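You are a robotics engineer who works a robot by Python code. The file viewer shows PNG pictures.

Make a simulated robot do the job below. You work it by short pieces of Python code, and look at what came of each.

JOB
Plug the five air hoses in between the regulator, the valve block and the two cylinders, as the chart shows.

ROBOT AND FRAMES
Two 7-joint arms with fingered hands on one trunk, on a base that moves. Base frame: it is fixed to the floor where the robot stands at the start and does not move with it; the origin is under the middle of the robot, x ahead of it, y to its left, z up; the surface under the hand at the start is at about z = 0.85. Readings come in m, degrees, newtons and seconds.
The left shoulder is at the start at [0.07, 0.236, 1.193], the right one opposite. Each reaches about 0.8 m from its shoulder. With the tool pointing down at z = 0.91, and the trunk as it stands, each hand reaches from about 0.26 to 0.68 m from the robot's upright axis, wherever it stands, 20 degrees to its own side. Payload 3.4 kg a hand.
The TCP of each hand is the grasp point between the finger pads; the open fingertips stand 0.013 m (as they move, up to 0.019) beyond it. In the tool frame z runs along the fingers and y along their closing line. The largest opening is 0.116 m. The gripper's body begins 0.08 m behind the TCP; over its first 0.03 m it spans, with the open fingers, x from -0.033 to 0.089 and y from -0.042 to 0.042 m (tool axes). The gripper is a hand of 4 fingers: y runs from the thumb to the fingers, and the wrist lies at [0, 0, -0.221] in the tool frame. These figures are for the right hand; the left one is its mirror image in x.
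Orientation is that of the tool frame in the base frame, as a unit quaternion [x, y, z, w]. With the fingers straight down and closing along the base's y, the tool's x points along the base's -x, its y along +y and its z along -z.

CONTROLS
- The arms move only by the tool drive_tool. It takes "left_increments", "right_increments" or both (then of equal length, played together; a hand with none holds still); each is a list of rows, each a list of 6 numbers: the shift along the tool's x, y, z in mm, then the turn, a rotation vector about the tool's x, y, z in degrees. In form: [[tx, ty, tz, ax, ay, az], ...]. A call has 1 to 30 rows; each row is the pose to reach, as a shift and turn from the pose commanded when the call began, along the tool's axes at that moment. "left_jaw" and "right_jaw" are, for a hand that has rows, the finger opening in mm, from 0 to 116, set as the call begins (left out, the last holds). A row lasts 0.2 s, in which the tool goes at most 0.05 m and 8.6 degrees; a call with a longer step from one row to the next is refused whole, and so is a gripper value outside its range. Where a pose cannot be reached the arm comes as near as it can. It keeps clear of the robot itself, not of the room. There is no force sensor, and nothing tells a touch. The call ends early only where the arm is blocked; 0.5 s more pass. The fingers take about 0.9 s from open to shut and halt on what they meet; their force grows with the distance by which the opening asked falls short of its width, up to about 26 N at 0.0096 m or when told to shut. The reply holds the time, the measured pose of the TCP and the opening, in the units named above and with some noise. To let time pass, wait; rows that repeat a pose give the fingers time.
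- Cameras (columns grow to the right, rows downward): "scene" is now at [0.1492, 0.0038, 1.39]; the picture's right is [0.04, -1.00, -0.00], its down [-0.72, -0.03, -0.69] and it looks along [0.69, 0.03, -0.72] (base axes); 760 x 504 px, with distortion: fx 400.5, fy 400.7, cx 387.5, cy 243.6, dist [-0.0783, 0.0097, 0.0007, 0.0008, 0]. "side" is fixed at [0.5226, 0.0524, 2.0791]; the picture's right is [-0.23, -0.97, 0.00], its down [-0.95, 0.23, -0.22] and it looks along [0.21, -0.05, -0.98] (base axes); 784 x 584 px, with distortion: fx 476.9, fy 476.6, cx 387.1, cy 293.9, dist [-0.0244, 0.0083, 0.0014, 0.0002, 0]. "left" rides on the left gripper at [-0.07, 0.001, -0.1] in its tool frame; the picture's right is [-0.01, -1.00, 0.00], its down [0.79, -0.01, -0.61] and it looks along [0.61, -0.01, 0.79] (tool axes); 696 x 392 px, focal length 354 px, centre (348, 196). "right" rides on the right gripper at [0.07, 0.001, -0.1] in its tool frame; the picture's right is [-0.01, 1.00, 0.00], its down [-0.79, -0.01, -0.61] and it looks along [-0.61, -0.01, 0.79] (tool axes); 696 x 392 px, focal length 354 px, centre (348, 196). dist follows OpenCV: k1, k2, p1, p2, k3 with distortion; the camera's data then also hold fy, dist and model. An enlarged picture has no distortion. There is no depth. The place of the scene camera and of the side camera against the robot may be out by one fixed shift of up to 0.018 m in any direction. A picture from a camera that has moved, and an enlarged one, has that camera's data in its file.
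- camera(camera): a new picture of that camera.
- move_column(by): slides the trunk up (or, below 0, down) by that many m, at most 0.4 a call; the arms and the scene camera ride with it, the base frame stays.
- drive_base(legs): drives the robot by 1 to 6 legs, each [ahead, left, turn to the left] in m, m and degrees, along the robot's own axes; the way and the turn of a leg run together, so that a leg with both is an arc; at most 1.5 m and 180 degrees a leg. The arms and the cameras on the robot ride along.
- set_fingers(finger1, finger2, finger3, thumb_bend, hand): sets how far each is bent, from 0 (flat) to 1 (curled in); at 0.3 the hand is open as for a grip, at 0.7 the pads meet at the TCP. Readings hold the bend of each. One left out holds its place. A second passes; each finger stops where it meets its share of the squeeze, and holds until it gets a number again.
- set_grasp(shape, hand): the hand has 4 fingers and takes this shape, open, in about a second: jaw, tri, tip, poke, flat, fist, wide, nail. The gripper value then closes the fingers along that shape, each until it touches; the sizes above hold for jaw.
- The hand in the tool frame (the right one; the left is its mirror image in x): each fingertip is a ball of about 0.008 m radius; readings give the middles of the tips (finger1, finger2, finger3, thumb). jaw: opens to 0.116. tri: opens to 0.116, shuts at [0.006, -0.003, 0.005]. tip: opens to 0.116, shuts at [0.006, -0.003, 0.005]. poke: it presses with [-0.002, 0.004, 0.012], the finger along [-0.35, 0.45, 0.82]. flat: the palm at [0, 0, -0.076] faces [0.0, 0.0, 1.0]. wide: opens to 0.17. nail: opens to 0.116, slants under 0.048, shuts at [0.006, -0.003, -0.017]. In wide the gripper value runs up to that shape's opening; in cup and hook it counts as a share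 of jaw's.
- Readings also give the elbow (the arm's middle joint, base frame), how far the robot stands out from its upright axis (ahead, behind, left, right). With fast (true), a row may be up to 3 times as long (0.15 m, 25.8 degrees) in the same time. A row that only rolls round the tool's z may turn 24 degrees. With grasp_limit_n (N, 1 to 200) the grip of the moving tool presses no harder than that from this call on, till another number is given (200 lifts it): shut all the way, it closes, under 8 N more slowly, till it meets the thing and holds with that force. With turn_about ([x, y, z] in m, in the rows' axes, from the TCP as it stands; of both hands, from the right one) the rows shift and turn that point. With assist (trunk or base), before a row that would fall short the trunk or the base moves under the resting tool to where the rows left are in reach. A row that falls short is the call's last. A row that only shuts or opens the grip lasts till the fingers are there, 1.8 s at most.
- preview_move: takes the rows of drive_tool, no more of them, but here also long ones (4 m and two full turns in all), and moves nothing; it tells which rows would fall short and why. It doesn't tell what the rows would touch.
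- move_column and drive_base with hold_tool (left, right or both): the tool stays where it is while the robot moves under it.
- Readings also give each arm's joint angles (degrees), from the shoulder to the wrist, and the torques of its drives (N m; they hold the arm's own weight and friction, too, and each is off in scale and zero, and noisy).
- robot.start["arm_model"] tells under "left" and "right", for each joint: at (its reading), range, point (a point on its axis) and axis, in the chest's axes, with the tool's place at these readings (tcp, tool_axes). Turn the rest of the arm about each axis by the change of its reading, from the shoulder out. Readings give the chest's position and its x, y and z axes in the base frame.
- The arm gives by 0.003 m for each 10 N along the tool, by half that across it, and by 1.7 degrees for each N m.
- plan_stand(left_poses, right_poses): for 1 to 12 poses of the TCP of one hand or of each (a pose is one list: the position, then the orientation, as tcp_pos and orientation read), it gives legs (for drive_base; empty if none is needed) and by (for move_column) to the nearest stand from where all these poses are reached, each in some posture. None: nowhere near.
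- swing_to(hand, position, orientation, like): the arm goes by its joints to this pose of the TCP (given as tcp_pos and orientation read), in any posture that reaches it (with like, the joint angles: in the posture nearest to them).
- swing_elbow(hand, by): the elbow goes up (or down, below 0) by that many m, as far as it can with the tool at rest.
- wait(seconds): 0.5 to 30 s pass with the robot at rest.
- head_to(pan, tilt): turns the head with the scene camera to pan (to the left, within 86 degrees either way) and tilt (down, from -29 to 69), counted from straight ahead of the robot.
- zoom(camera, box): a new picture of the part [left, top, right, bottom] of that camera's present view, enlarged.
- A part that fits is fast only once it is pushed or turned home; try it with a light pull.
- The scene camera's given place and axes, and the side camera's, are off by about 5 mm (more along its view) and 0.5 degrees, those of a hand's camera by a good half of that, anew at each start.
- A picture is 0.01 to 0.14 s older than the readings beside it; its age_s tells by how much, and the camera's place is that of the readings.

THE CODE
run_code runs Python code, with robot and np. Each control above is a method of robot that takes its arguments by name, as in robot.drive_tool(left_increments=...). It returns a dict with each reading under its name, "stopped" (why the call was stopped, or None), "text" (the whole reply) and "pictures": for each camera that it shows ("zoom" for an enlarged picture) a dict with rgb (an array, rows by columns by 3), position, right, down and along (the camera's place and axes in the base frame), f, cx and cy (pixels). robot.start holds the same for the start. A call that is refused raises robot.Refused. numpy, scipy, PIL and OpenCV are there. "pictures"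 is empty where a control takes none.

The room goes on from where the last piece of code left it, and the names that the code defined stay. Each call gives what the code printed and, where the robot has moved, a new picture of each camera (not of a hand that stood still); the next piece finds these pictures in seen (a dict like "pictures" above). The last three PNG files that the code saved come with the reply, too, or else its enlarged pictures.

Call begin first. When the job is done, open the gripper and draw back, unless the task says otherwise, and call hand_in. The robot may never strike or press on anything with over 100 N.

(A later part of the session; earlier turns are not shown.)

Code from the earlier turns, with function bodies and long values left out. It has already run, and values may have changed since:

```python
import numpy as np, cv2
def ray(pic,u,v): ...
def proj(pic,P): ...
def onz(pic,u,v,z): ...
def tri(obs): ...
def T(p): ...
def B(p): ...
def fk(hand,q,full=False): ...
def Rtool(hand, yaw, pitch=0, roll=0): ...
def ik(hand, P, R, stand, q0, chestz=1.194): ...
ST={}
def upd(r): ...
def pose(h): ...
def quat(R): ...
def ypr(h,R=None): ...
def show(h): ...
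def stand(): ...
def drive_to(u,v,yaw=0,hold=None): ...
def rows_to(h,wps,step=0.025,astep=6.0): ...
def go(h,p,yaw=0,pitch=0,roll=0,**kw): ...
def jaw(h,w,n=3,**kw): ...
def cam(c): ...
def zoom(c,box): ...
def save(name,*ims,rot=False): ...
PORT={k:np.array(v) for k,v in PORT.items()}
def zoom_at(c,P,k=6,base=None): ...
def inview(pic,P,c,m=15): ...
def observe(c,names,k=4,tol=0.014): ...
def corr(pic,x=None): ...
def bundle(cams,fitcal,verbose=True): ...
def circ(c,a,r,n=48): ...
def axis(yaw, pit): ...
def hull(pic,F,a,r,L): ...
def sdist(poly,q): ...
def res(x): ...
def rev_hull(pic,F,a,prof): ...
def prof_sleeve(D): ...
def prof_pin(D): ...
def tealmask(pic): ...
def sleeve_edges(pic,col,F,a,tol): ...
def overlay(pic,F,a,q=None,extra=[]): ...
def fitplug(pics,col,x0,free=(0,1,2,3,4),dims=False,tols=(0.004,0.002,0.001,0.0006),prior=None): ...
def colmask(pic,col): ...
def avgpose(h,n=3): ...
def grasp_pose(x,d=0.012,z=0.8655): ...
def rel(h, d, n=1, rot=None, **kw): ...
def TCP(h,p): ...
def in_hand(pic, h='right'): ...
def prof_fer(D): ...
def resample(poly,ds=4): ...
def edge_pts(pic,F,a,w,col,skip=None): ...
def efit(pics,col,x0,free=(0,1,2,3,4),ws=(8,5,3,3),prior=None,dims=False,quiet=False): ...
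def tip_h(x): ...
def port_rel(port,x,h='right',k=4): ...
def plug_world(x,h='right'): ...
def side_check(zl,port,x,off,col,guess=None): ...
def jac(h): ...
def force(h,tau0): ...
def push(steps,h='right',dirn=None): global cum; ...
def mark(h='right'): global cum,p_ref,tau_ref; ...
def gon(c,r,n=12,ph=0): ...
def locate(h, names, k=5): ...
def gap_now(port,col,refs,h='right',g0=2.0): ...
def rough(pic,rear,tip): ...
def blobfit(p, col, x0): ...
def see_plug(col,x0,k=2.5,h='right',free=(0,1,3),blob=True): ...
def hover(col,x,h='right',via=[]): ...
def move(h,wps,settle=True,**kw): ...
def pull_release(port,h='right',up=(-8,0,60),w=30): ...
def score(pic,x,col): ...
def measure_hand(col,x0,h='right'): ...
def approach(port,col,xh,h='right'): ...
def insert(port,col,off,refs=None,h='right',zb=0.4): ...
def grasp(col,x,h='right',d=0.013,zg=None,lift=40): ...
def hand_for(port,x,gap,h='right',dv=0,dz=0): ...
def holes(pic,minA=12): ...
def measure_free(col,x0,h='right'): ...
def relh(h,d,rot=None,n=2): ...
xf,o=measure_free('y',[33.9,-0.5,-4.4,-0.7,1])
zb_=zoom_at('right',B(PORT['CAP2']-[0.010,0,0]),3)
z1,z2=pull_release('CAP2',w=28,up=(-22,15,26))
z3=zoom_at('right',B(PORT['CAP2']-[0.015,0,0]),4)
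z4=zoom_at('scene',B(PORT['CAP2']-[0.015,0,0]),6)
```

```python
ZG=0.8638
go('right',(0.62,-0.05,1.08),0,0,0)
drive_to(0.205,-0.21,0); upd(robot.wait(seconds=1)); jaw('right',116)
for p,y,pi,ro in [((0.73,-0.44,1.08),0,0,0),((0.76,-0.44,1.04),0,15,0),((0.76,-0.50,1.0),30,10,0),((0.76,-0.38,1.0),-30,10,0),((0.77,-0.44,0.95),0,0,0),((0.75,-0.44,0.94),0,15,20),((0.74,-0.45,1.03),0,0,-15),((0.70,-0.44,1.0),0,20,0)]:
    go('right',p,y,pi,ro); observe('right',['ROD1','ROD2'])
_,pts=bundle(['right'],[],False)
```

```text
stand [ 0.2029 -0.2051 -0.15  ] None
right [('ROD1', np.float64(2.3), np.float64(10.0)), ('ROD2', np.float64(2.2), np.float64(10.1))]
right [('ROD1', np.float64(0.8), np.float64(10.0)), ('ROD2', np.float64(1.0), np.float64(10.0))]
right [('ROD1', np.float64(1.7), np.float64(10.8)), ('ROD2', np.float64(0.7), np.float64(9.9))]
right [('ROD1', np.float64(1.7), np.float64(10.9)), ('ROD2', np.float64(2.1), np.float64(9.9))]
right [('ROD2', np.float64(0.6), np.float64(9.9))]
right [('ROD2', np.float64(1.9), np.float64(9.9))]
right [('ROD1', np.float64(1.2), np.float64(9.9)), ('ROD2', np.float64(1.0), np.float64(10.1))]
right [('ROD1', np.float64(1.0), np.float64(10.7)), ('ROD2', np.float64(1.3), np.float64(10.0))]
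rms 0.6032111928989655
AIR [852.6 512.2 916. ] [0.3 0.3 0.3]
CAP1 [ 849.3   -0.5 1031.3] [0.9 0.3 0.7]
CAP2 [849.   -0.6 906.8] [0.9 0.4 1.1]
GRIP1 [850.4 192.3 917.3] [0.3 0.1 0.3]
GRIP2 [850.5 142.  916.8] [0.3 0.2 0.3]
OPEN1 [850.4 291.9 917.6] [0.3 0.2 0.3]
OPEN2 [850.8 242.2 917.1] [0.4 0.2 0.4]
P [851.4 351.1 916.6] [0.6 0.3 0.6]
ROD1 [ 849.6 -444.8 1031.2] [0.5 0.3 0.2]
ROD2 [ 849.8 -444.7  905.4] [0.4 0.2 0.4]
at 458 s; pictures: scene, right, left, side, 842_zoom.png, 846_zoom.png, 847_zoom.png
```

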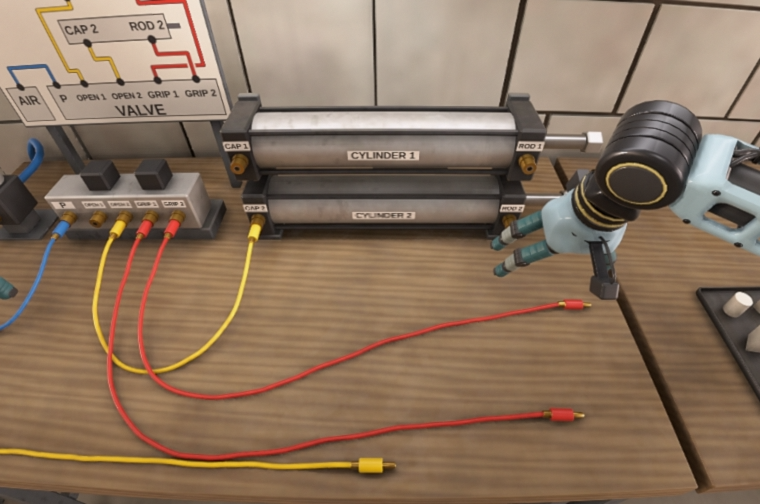

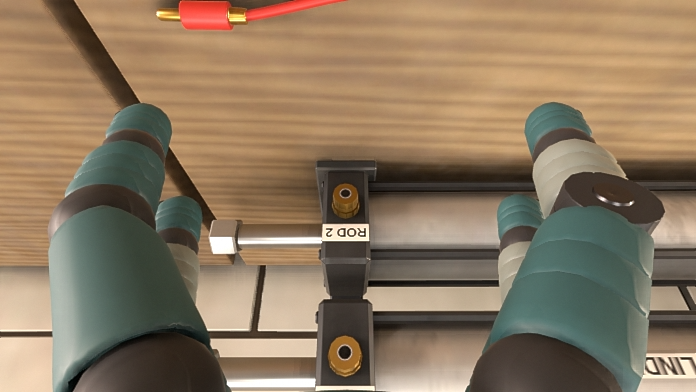

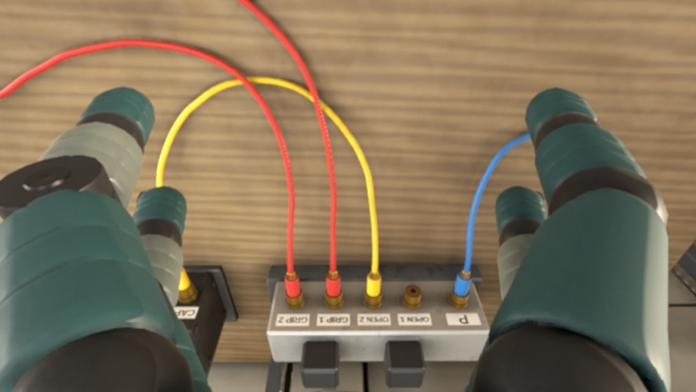

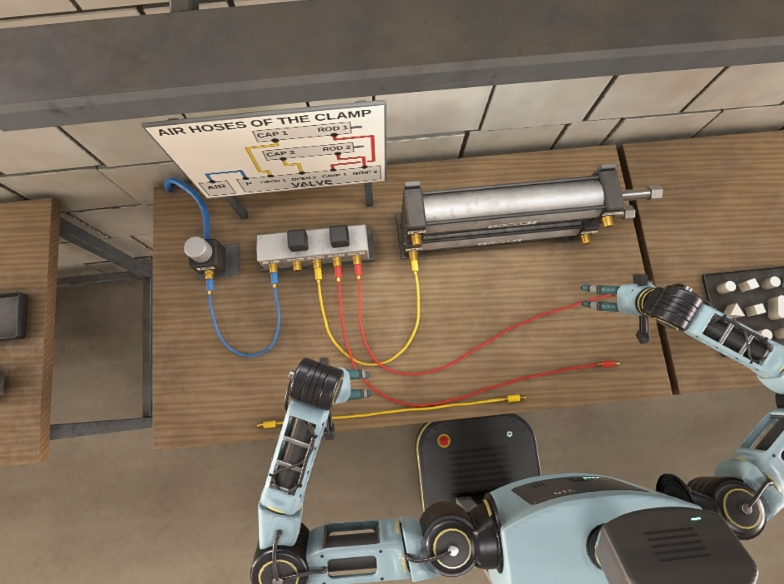

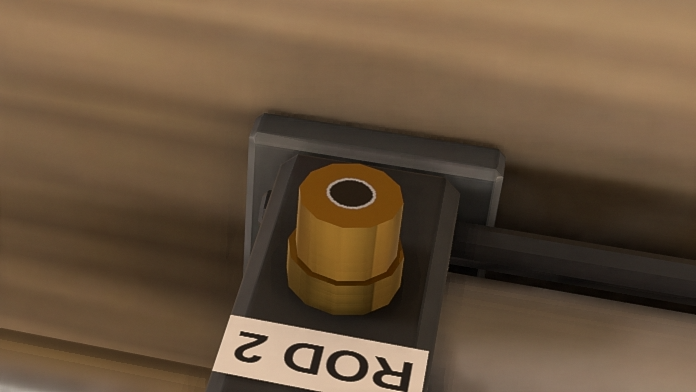

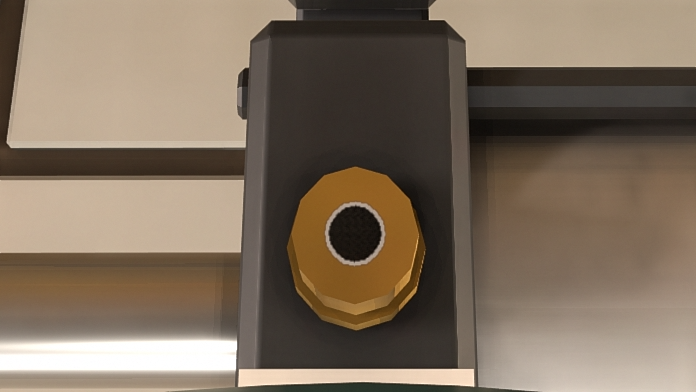

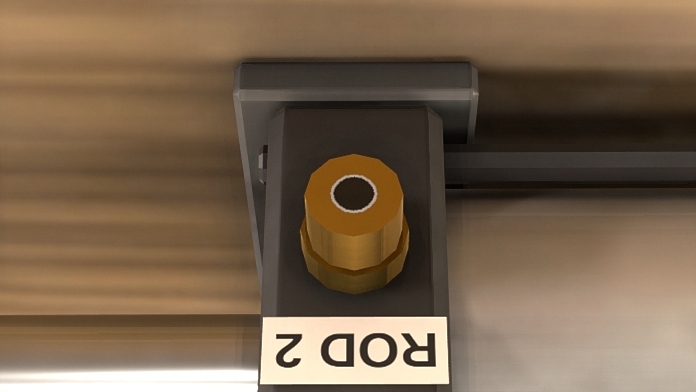

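```python
PORT['ROD1']=np.array([0.8496,-0.4448,1.0312]); PORT['ROD2']=np.array([0.8497,-0.4447,0.9058]); PYAW=-0.15
sc=cam('scene'); xr=rough(sc,(558,303),(592,306))
jaw('right',34)
xr,o=hover('r',xr,via=[(B((0.70,-0.47,0.99)),Rtool('right',-50))]); save('ov.png',o); show('right')
```

```text
rough [ 0.7177 -0.5438  0.859 ] -97.10730988653732 0.055480886157281604
fit [ 719.31 -542.62  859.    -92.05    0.  ] rms 0.71 [172] 
efit [ 719.35 -542.63  859.    -91.94    0.  ] tip [ 718.8 -558.3  859. ] med 0.24 [[79, 27, 19]] 
right T [ 0.7211 -0.5126  0.925 ] ypr [-97.1  -0.2  -0.1] w 0.0332 q [75.9, 54.8, -79.8, 88.7, 82.1, -88.3, 39.9] stopped None
at 464 s; pictures: scene, right, side, ov.png
```

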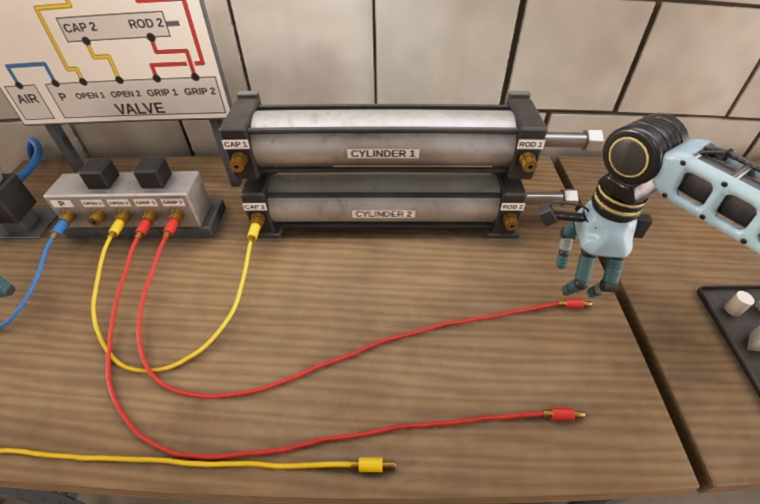

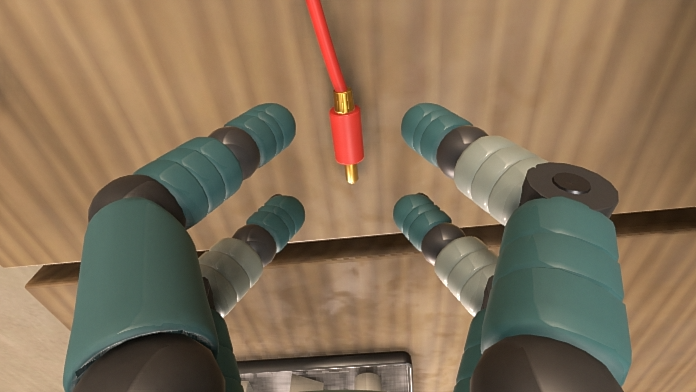

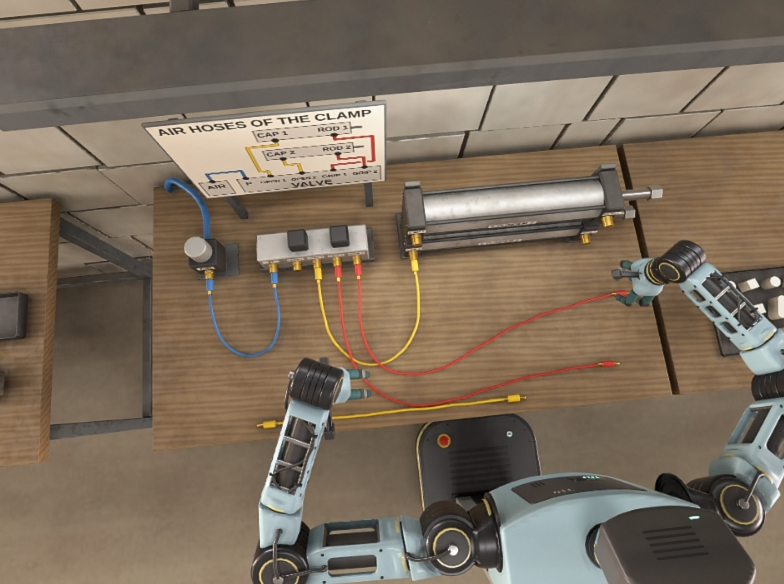

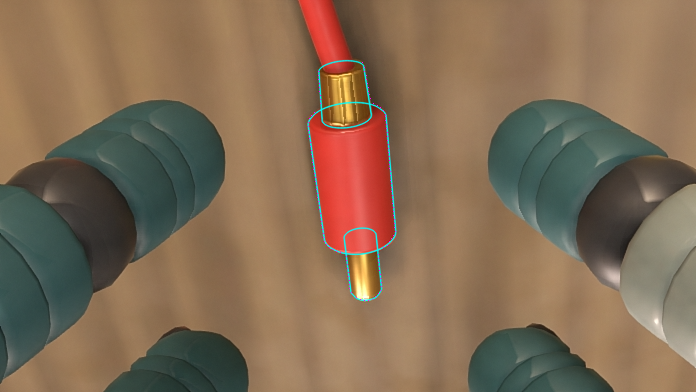

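```python
xh,o1,o2=grasp('r',xr,lift=45); save('ov0.png',o1,o2)
if abs(xh[2]+5.0)<2.5 and abs(xh[4])<7:
    move('right',[(B((0.725,-0.47,0.92)),Rtool('right',-45)),(B((0.74,-0.45,0.92)),Rtool('right',-10,0,15)),hand_for('ROD2',xh,0.04)],step=0.012,astep=4); show('right')
    xh,off=approach('ROD2','r',xh); show('right')
```

```text
fit [31.52 -1.1  -8.15  0.19  0.  ] rms 0.57 [256] 
efit [31.75 -1.14 -8.54  0.06  0.  ] tip [47.4 -1.1 -8.5] med 0.26 [[122, 34, 26]] 
final step [-0.7  0.4 -3.6] dz -0.23417604371734696
widths 0.0047 0.0005 [[0.0194, 0.0088, 0.0061], [-0.0193, 0.0106, 0.0033], [-0.0196, -0.0142, 0.0048], [0.0196, -0.0099, 0.0063]] [ 0.7196 -0.5105  0.8652]
in hand [32.77 -3.84 -7.76 -3.64 -0.88] tip [48.44 -4.84 -8.  ] scores [92, 92, 92, 92, 35, 35]
at 473 s; pictures: scene, right, side, ov0.png
```

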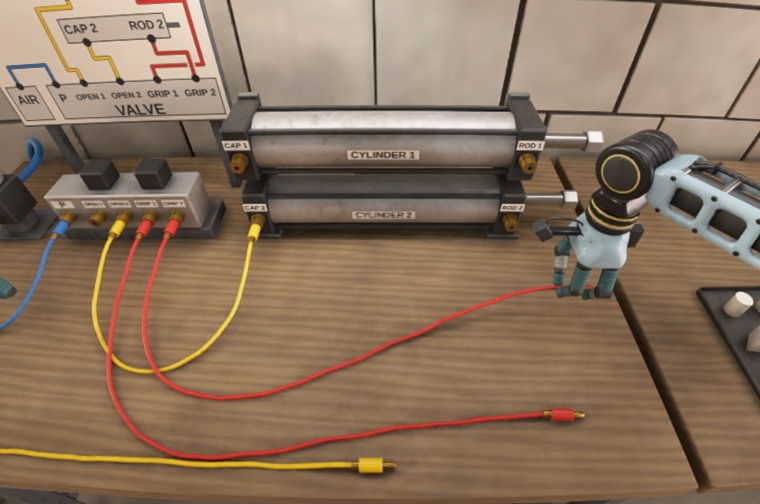

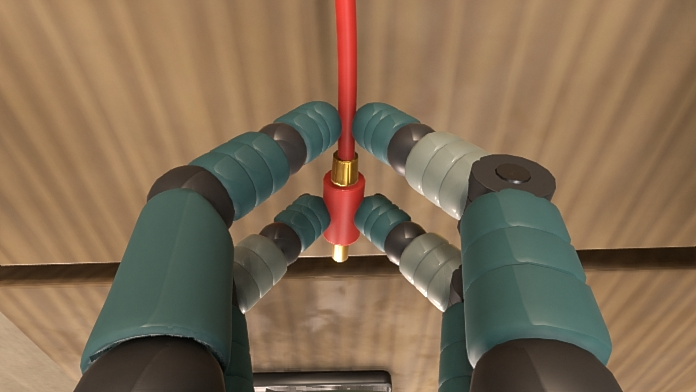

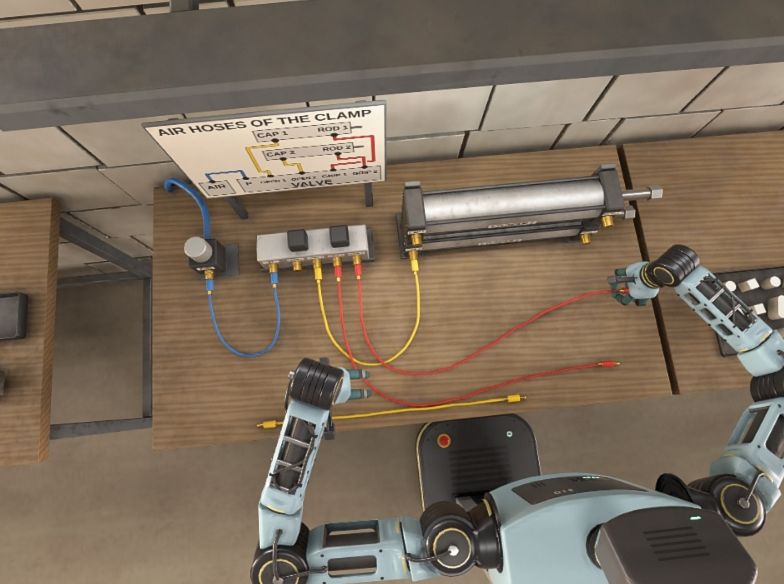

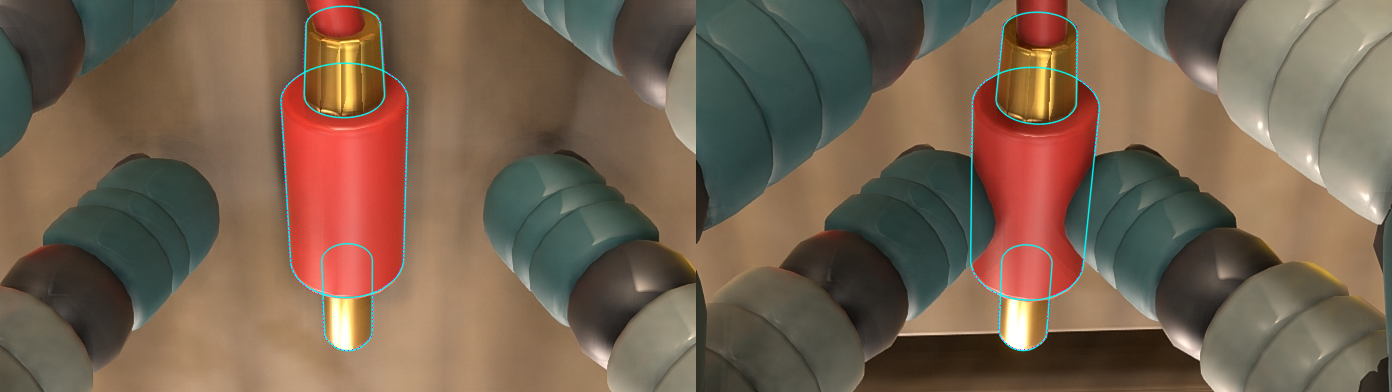

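```python
rel('right',[0,0,-42],n=8); upd(robot.wait(seconds=0.5)); show('right')
jaw('right',28,n=4); upd(robot.wait(seconds=0.5))
xf,o=measure_free('r',[32,-2,-7.5,-2,0]); show('right'); print(ST['right_fingertips'],ST['right_joint torques']); save('ov.png',o)
```

```text
right T [ 0.7192 -0.5111  0.8672] ypr [-92.1   0.1   0.1] w 0.0008 q [69.9, 53.2, -81.9, 86.3, 78.4, -81.0, 34.7] stopped None
free [32.8  -1.13 -8.04 -2.01 -0.02] [154, 153, 153, 153, 153]
right T [ 0.7193 -0.5111  0.8673] ypr [-92.1   0.1   0.1] w 0.0289 q [69.9, 53.2, -81.9, 86.3, 78.4, -81.0, 34.7] stopped None
[[0.0196, 0.0222, 0.0039], [-0.0188, 0.0219, 0.0046], [-0.019, -0.023, 0.0049], [0.0193, -0.0226, 0.0048]] [10.61, 2.86, 8.08, 1.26, 0.02, -0.16, 0.13]
at 478 s; pictures: scene, right, side, ov.png
```

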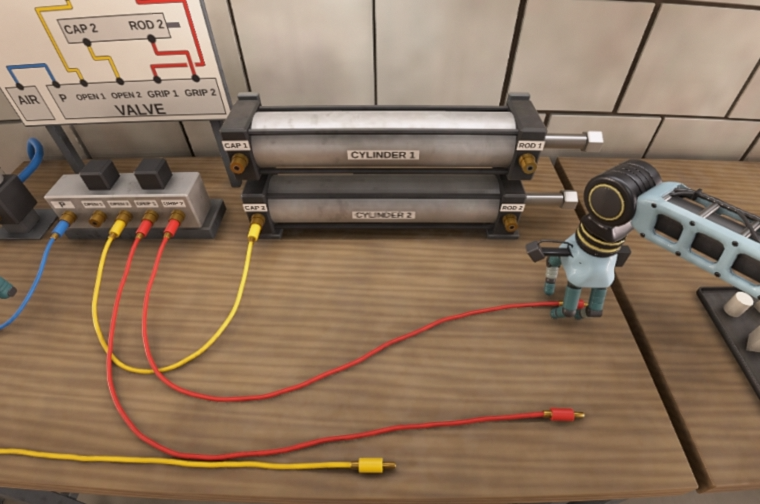

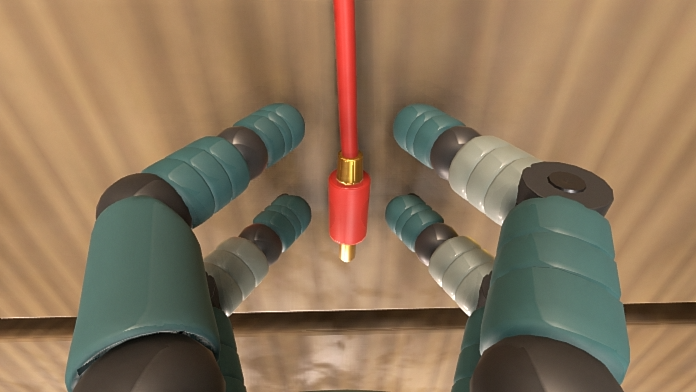

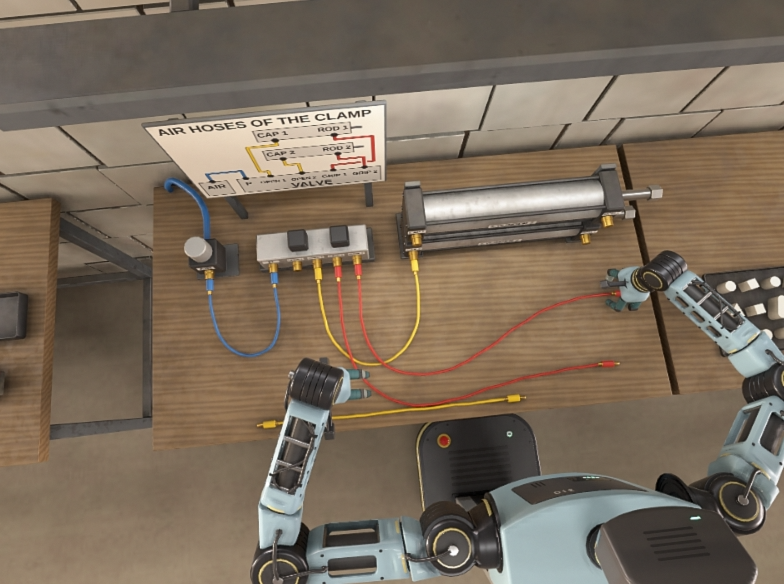

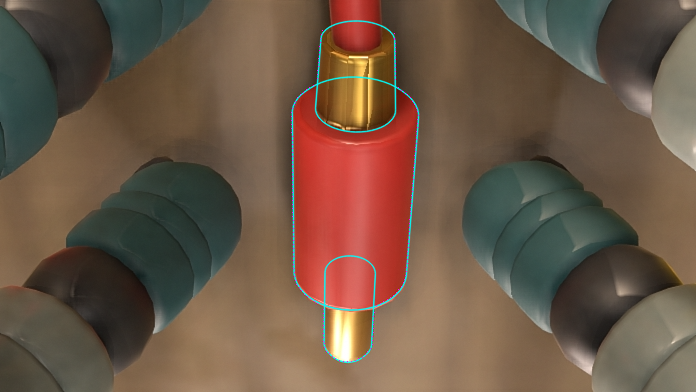

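```python
relh('right',[0.5,0.2,-2.6],rot=[0,1.2,-1.5]); upd(robot.wait(seconds=0.5)); show('right')
xf,o=measure_free('r',[32.3,-0.5,-5.2,-0.5,1]); print(ST['right_joint torques'])
for w in (18,12,6,0):
    jaw('right',w,n=3); print(w,ST['right_fingertips'],T(pose('right')[0])); xf,o2=measure_free('r',xf)
rel('right',[0,0,45],n=6); upd(robot.wait(seconds=0.5))
xh,o3=measure_hand('r',xf); save('ov.png',o,o3)
```

```text
right T [ 0.7192 -0.5106  0.8645] ypr [-93.3  -0.9  -0. ] w 0.0289 q [69.3, 53.4, -81.4, 85.7, 79.1, -80.3, 35.1] stopped None
free [32.69 -0.52 -4.83 -0.7   0.84] [139, 139, 139, 139, 139]
[9.9, 3.62, 8.13, 1.27, 0.1, -0.05, 0.1]
18 [[0.0201, 0.017, 0.004], [-0.0189, 0.0171, 0.005], [-0.0196, -0.0171, 0.0051], [0.0185, -0.0172, 0.0038]] [ 0.7191 -0.511   0.8642]
free [32.15 -0.5  -4.38 -0.69  0.76] [137, 137, 135, 134, 133]
12 [[0.0185, 0.0094, 0.0024], [-0.0191, 0.0141, 0.0035], [-0.0186, -0.0143, 0.005], [0.0184, -0.0101, 0.0035]] [ 0.7191 -0.5109  0.8648]
free [31.95 -0.67 -4.78 -0.79  0.43] [102, 102, 102, 102, 102]
6 [[0.0189, 0.0079, 0.0033], [-0.0181, 0.0128, 0.0044], [-0.0194, -0.0138, 0.0055], [0.0199, -0.0108, 0.0042]] [ 0.719  -0.5109  0.865 ]
free [31.93 -0.73 -4.85 -1.05  0.3 ] [109, 109, 109, 109, 108]
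0 [[0.0189, 0.0079, 0.0033], [-0.0177, 0.012, 0.005], [-0.019, -0.0118, 0.0054], [0.0189, -0.0089, 0.0038]] [ 0.7203 -0.5104  0.8658]
free [31.91 -0.68 -5.09 -1.22  0.23] [102, 102, 101, 100, 99]
in hand [32.62 -0.75 -6.87 -1.4  -0.37] tip [48.32 -1.13 -6.97] scores [101, 100, 100, 99, 99, 99]
at 488 s; pictures: scene, right, side, ov.png
```

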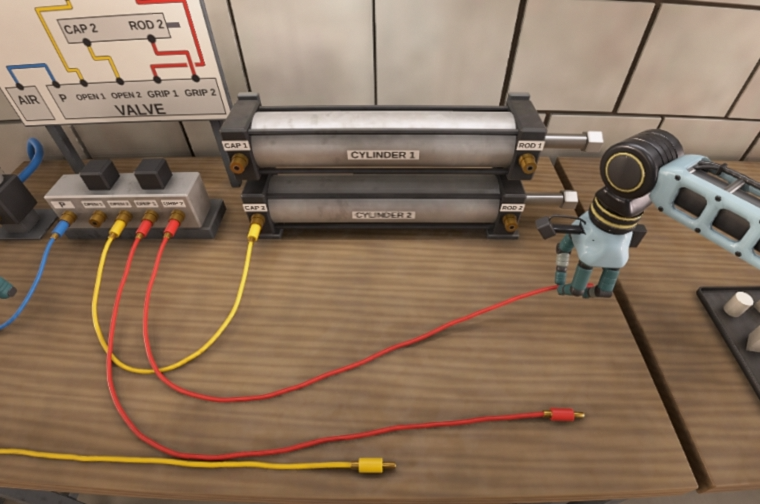

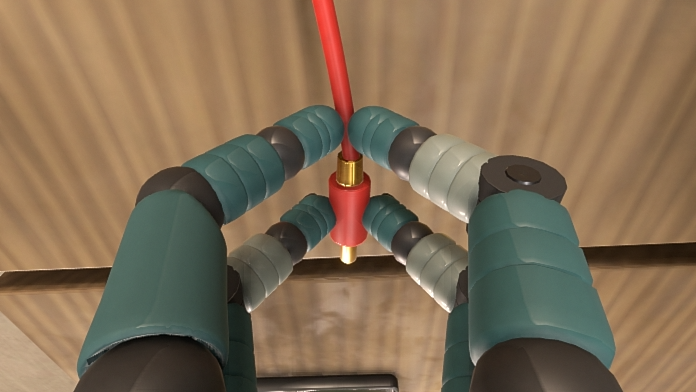

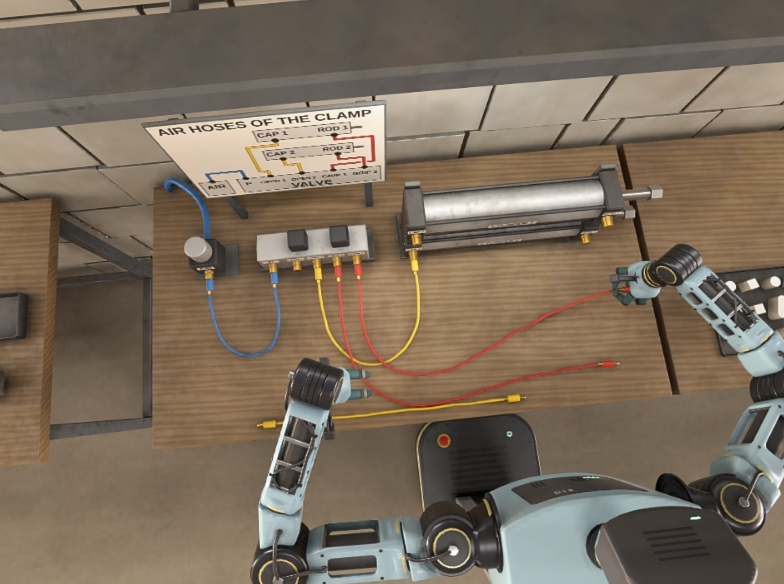

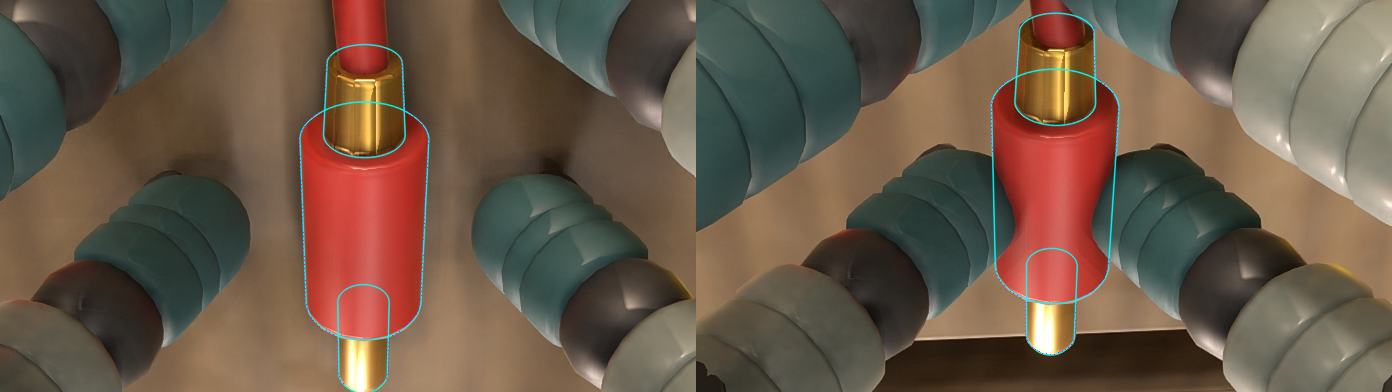

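```python
upd(robot.wait(seconds=2)); xh2,o3=measure_hand('r',xh); print(ST['right_fingertips'])
if abs(xh2[2]-xh[2])<0.7 and abs(xh2[4]-xh[4])<2:
    xh=xh2
    move('right',[(B((0.725,-0.47,0.915)),Rtool('right',-45)),(B((0.74,-0.45,0.915)),Rtool('right',-10,0,15)),hand_for('ROD2',xh,0.04)],step=0.012,astep=4); show('right')
    xh,off=approach('ROD2','r',xh); show('right')
else: save('ov.png',o3)
```

```text
in hand [32.68 -0.74 -6.93 -1.4  -0.32] tip [48.37 -1.13 -7.02] scores [95, 94, 94, 94, 94, 94]
[[0.0189, 0.0079, 0.0033], [-0.0177, 0.012, 0.005], [-0.019, -0.0118, 0.0054], [0.0189, -0.0089, 0.0038]]
right T [ 0.7621 -0.4479  0.9126] ypr [ 0.8  1.1 30. ] w 0.0077 q [67.6, 48.7, -71.2, 70.8, 104.3, -76.7, -75.7] stopped None
in hand [32.59 -0.56 -8.99 -0.96 -2.99] tip [48.27 -0.82 -9.81] scores [93, 93, 93, 93, 93, 93]
in hand [32.25 -0.6  -8.62 -1.2  -3.48] tip [47.91 -0.93 -9.57] scores [92, 92, 91, 91, 91, 91]
port - tip (img) [10.29  0.24 -0.45] (kin) [10.72  0.29  0.22] ring d 10.05 plug dir [-2.21 -0.11]
right T [ 0.7906 -0.4481  0.9115] ypr [-1.   3.4 30. ] w 0.0076 q [69.8, 44.4, -73.0, 63.1, 104.6, -74.7, -78.2] stopped None
at 500 s; pictures: scene, right, side, ov.png
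```

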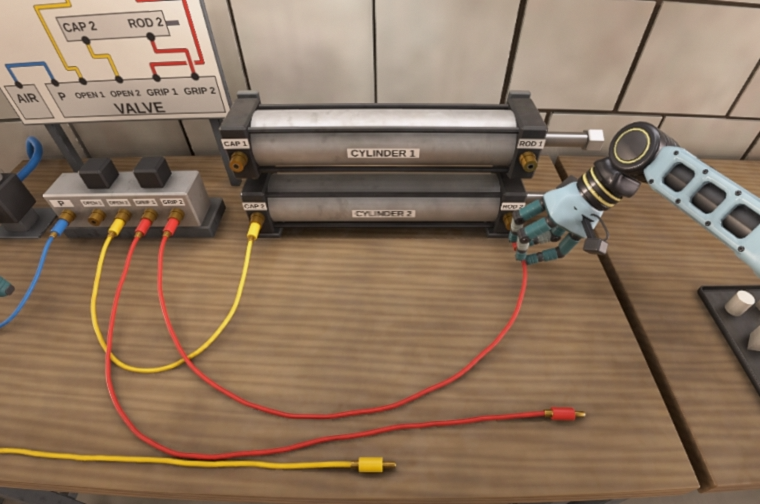

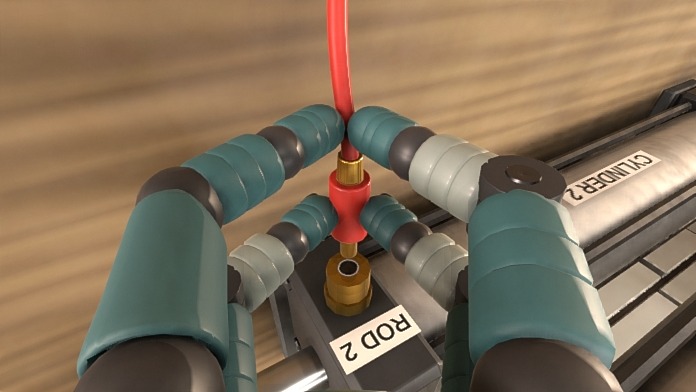

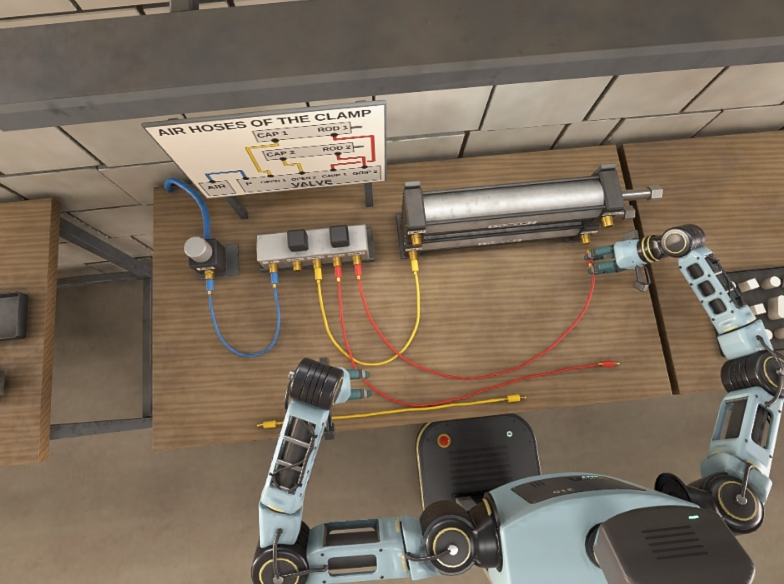

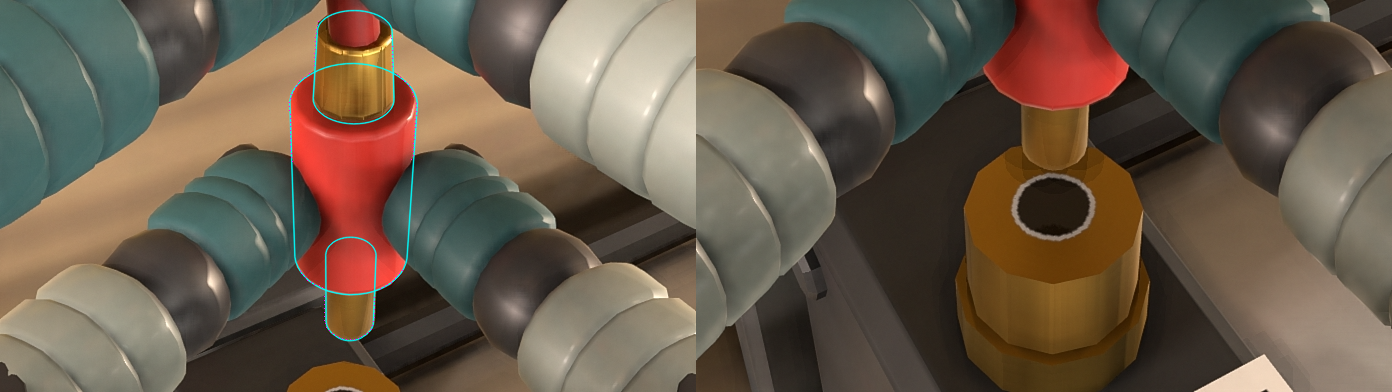

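```python
zh=zoom_at('right',TCP('right',[-0.018,0,0.005]),3); xh,o=efit([in_hand(zh)],'r',xh,ws=(8,4,3))
off,zz=port_rel('ROD2',xh)
rel('right',[off[0]-2.5,off[1]-0.3,off[2]+0.6],n=2); mark()
za=zoom_at('right',B(PORT['ROD2']-[0.004,0,0]),4)
for s in [3,3,3,3,2.5,1.5]:
    push([s])
    if force('right',tau_ref)[0]>9: break
zb_=zoom_at('right',B(PORT['ROD2']-[0.012,0,0]),3); save('ov.png',za,zb_)
```

```text
efit [32.11 -0.6  -8.42 -1.2  -3.37] tip [47.8 -0.9 -9.3] med 0.27 [[64, 30, 20]] 
port - tip (img) [10.44  0.35 -0.64] (kin) [10.87  0.4   0.03] ring d 10.05 plug dir [-2.22 -0.  ]
cmd 3.0 moved [ 2.8 -1.1  0.7] F [ 1.8  1.3 -2.2] ypr [-1.   3.4 30. ] 
cmd 6.0 moved [ 4.2 -0.8  2. ] F [ 1.6  2.1 -3.7] ypr [-1.1  3.7 29.9] 
cmd 9.0 moved [ 6.9 -0.8  0.8] F [ 5.   2.  -2.4] ypr [-0.9  3.5 30. ] 
cmd 12.0 moved [ 9.9 -1.2  1.2] F [ 4.4  2.2 -3.3] ypr [-1.1  3.5 30. ] 
cmd 14.5 moved [10.9 -0.9  1.8] F [ 8.1  2.1 -3. ] ypr [-1.   3.5 30. ] 
cmd 16.0 moved [12.8 -1.   0.4] F [ 7.8  3.2 -3.6] ypr [-1.   3.5 30. ]
at 506 s; pictures: scene, right, side, ov.png
```

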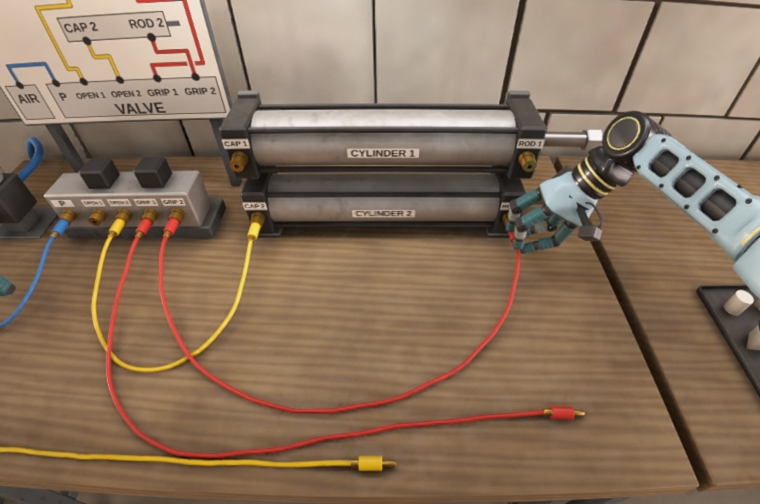

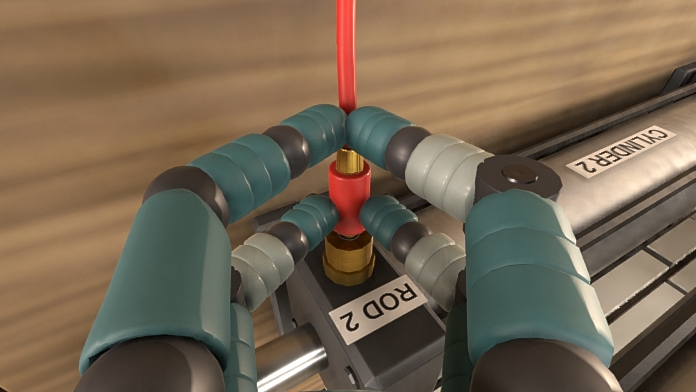

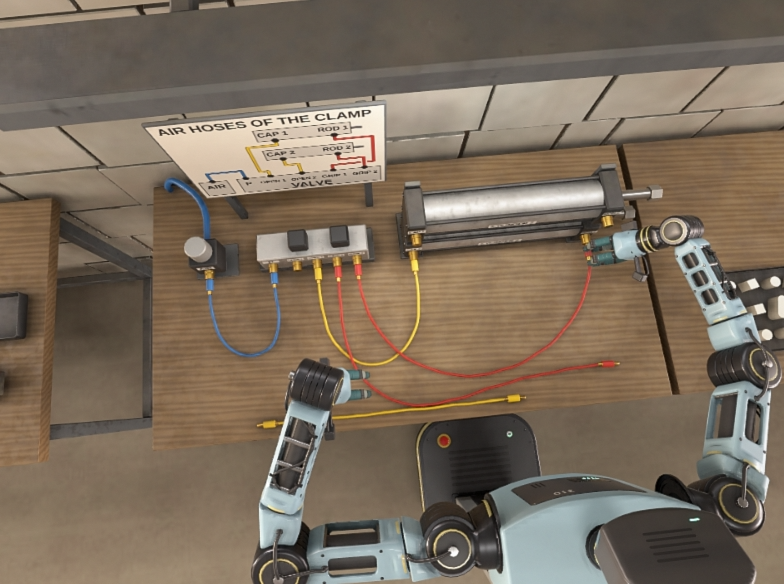

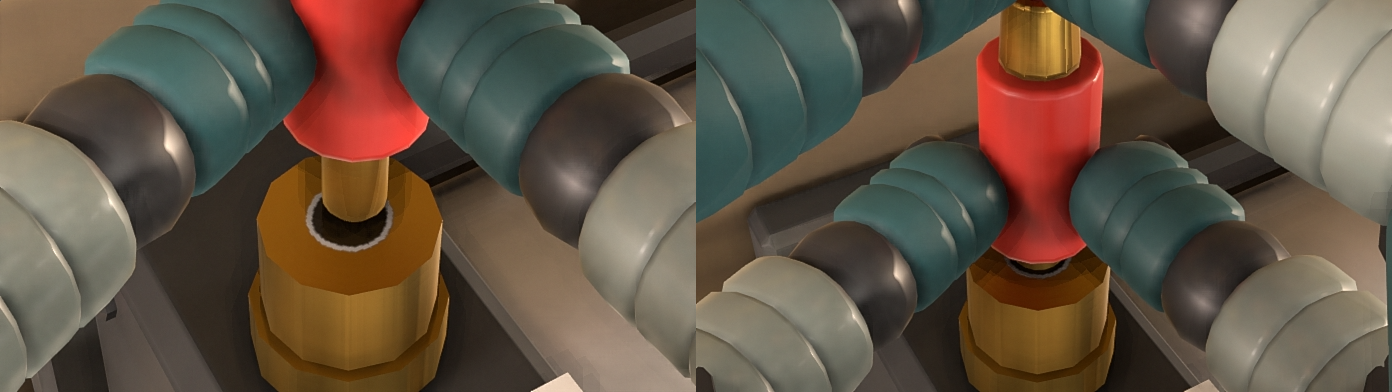

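```python
push([-2,-1.5]); jaw('right',25,n=4); upd(robot.wait(seconds=0.5))
xf,o=measure_free('r',[31,-0.6,-9.5,-1,-3]); show('right'); save('ov.png',o)
```

```text
cmd 14.0 moved [12.7 -0.9  0.3] F [ 5.6  3.3 -4.8] ypr [-1.2  3.5 29.9] 
cmd 12.5 moved [12.3 -0.8  0.3] F [ 2.   3.5 -3.6] ypr [-1.2  3.7 30. ] 
free [29.75 -1.43 -8.55 -0.89 -0.54] [122, 122, 122, 122, 122]
right T [ 0.8142 -0.4479  0.9126] ypr [-1.   3.4 29.9] w 0.0254 q [71.6, 38.4, -72.3, 52.7, 104.1, -76.9, -82.2] stopped None
at 509 s; pictures: scene, right, side, ov.png
```

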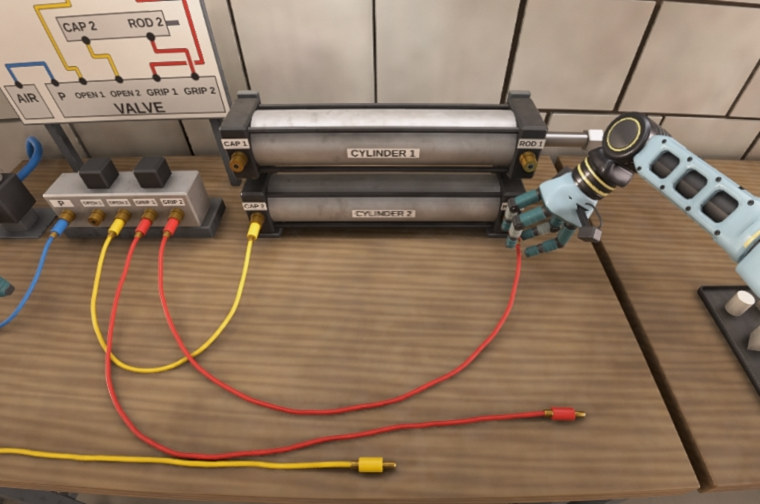

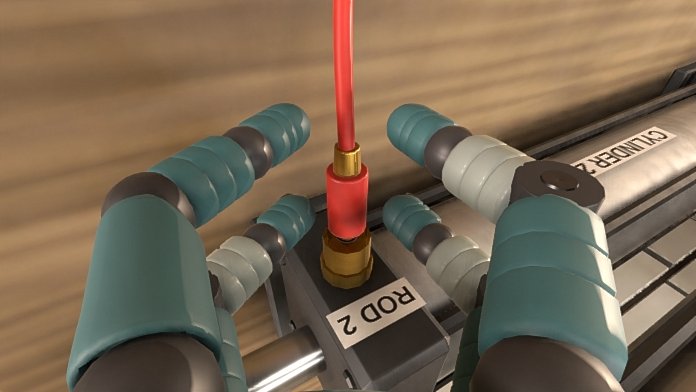

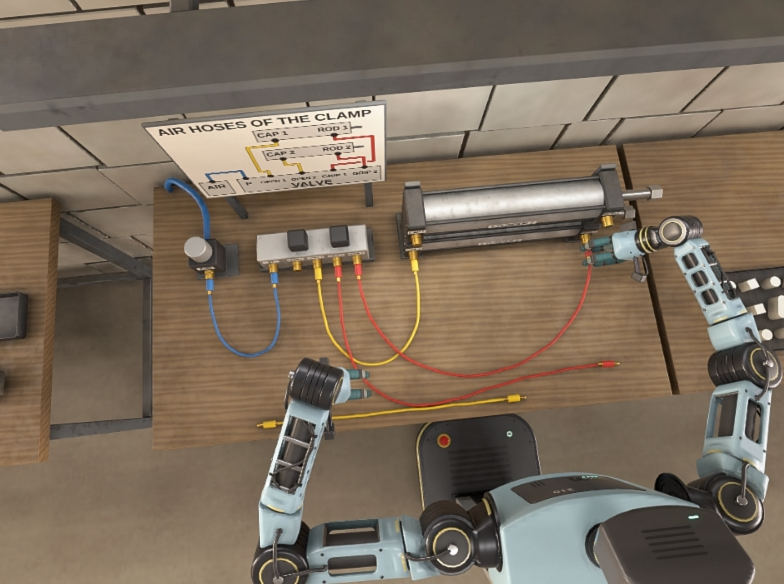

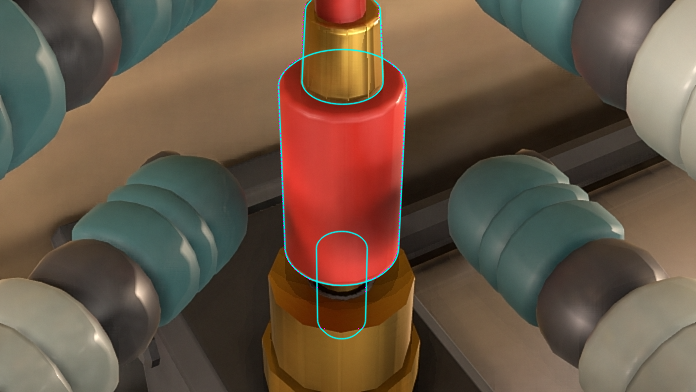

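```python
relh('right',[-3.5,-0.4,-3.6],rot=[0,1.5,-0.5]); upd(robot.wait(seconds=0.5))
xf,o=measure_free('r',[33.3,-0.7,-4.2,-0.4,1])
jaw('right',0,n=1,grasp_limit_n=5); jaw('right',0,n=3,grasp_limit_n=200); print(ST['right_fingertips'])
mark()
for s in [2,2,2,1.5,1.5,1.5,1.5]:
    push([s])
    if force('right',tau_ref)[0]>20: break
zb_=zoom_at('right',B(PORT['ROD2']-[0.010,0,0]),3); save('ov.png',o,zb_)
```

```text
free [33.88 -1.02 -4.21 -0.53  1.1 ] [122, 122, 122, 122, 122]
[[0.0189, 0.0086, 0.0053], [-0.0188, 0.0115, 0.0041], [-0.0188, -0.013, 0.0045], [0.0192, -0.0093, 0.0065]]
cmd 2.0 moved [0.2 0.  0. ] F [ 2.9  0.8 -0.2] ypr [-0.7  1.9 29.9] 
cmd 4.0 moved [0.5 0.1 0. ] F [8.5 0.5 0.2] ypr [-0.5  1.7 30. ] 
cmd 6.0 moved [3.8 0.3 0.5] F [13.5 -0.   0.4] ypr [-0.5  1.7 29.9] 
cmd 7.5 moved [ 3.3 -0.3  0.9] F [15.2 -0.8  0.4] ypr [-0.4  1.6 29.9] 
cmd 9.0 moved [ 3.7 -0.1  1. ] F [17.1  0.7  0.2] ypr [-0.4  1.6 29.9] 
cmd 10.5 moved [9.2 0.1 1.2] F [13.9  0.6 -0.3] ypr [-0.4  1.6 29.9] 
cmd 12.0 moved [ 8.6 -0.9  0.9] F [16.6  0.6  0.7] ypr [-0.4  1.6 29.9]
at 517 s; pictures: scene, right, side, ov.png
```

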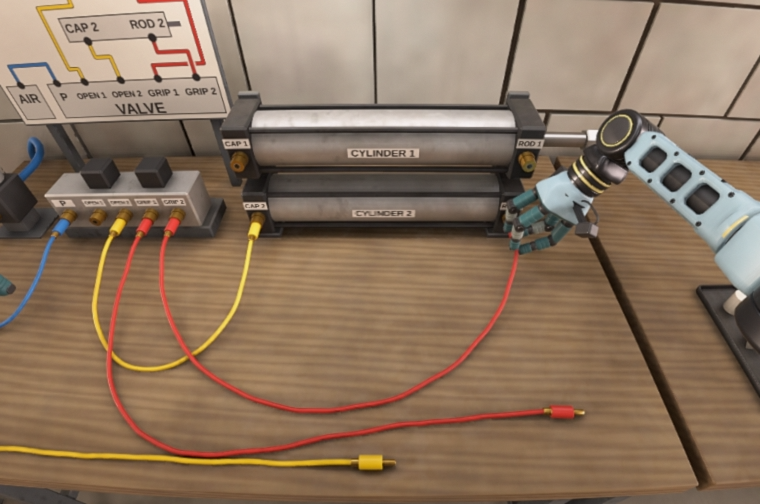

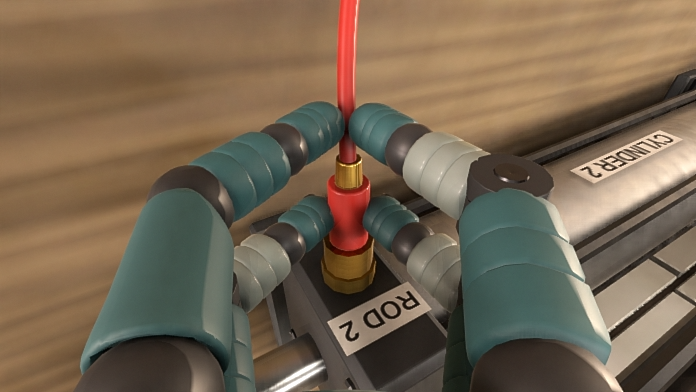

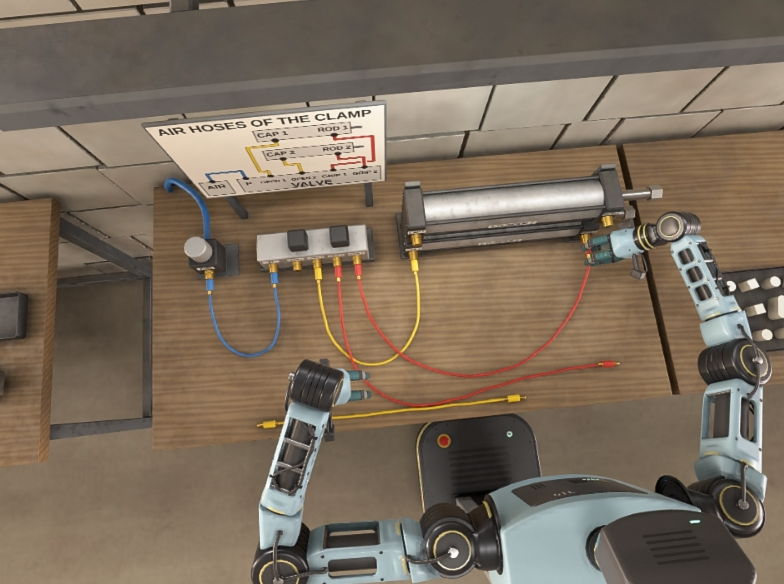

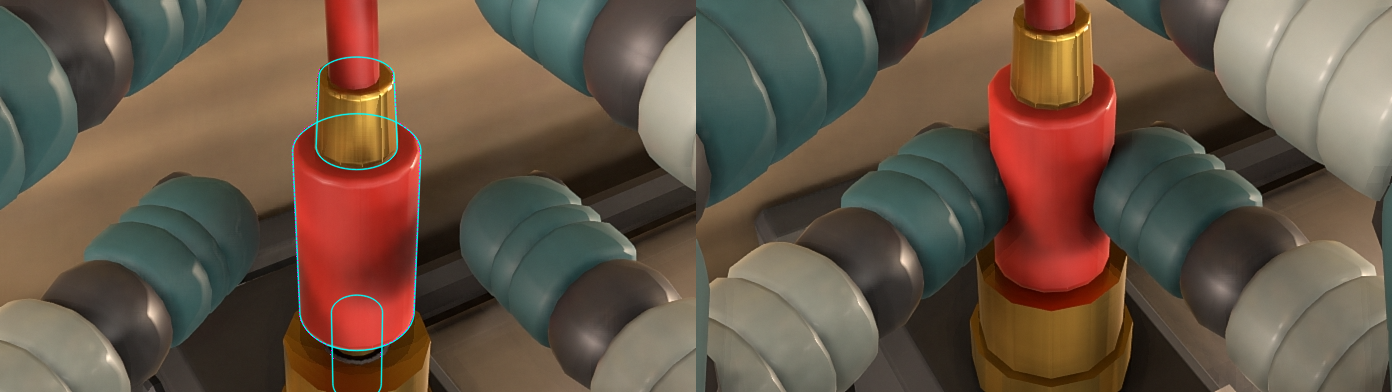

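```python
z1,z2=pull_release('ROD2',w=28,up=(-22,-15,26)); save('ov0.png',z1,z2)
go('right',(0.73,-0.50,0.99),0,0,10)
sc=cam('scene'); xr=rough(sc,(546,414),(585,415))
xr,o=hover('r',xr,via=[(B((0.63,-0.48,0.99)),Rtool('right',-45))]); save('ov.png',o); show('right')
```

```text
cmd 9.0 moved [ 8.3 -0.9  0.9] F [10.9  1.3 -1.6] ypr [-0.6  1.7 29.9] 
cmd 7.5 moved [ 8.1 -0.9  0.9] F [ 6.9  0.9 -0.6] ypr [-0.6  1.8 29.9] 
cmd 6.0 moved [8.2 0.1 0.5] F [ 3.7  1.1 -1. ] ypr [-0.6  1.9 29.9] 
cmd 4.5 moved [7.8 0.2 0.5] F [-2.5  0.9 -1.7] ypr [-0.7  1.9 29.8] 
cmd 3.0 moved [7.  0.7 1.3] F [-5.8  1.1 -1.8] ypr [-0.8  2.1 29.9] 
cmd 4.5 moved [7.  0.7 1.1] F [-5.9  1.2 -2.8] ypr [-0.8  2.1 30. ] 
rough [ 0.5414 -0.4729  0.859 ] -93.47387534337315 0.05240644963238209
fit [ 542.32 -472.65  859.    -93.47    0.  ] rms 0.89 [176] 
efit [ 542.36 -472.77  859.    -93.33    0.  ] tip [ 541.4 -488.4  859. ] med 0.26 [[80, 24, 18]] 
right T [ 0.5423 -0.444   0.9241] ypr [-93.5   0.1   0.1] w 0.0343 q [69.9, 72.9, -81.5, 135.9, 78.1, -86.8, 65.9] stopped None
at 530 s; pictures: scene, right, side, ov0.png, ov.png
```

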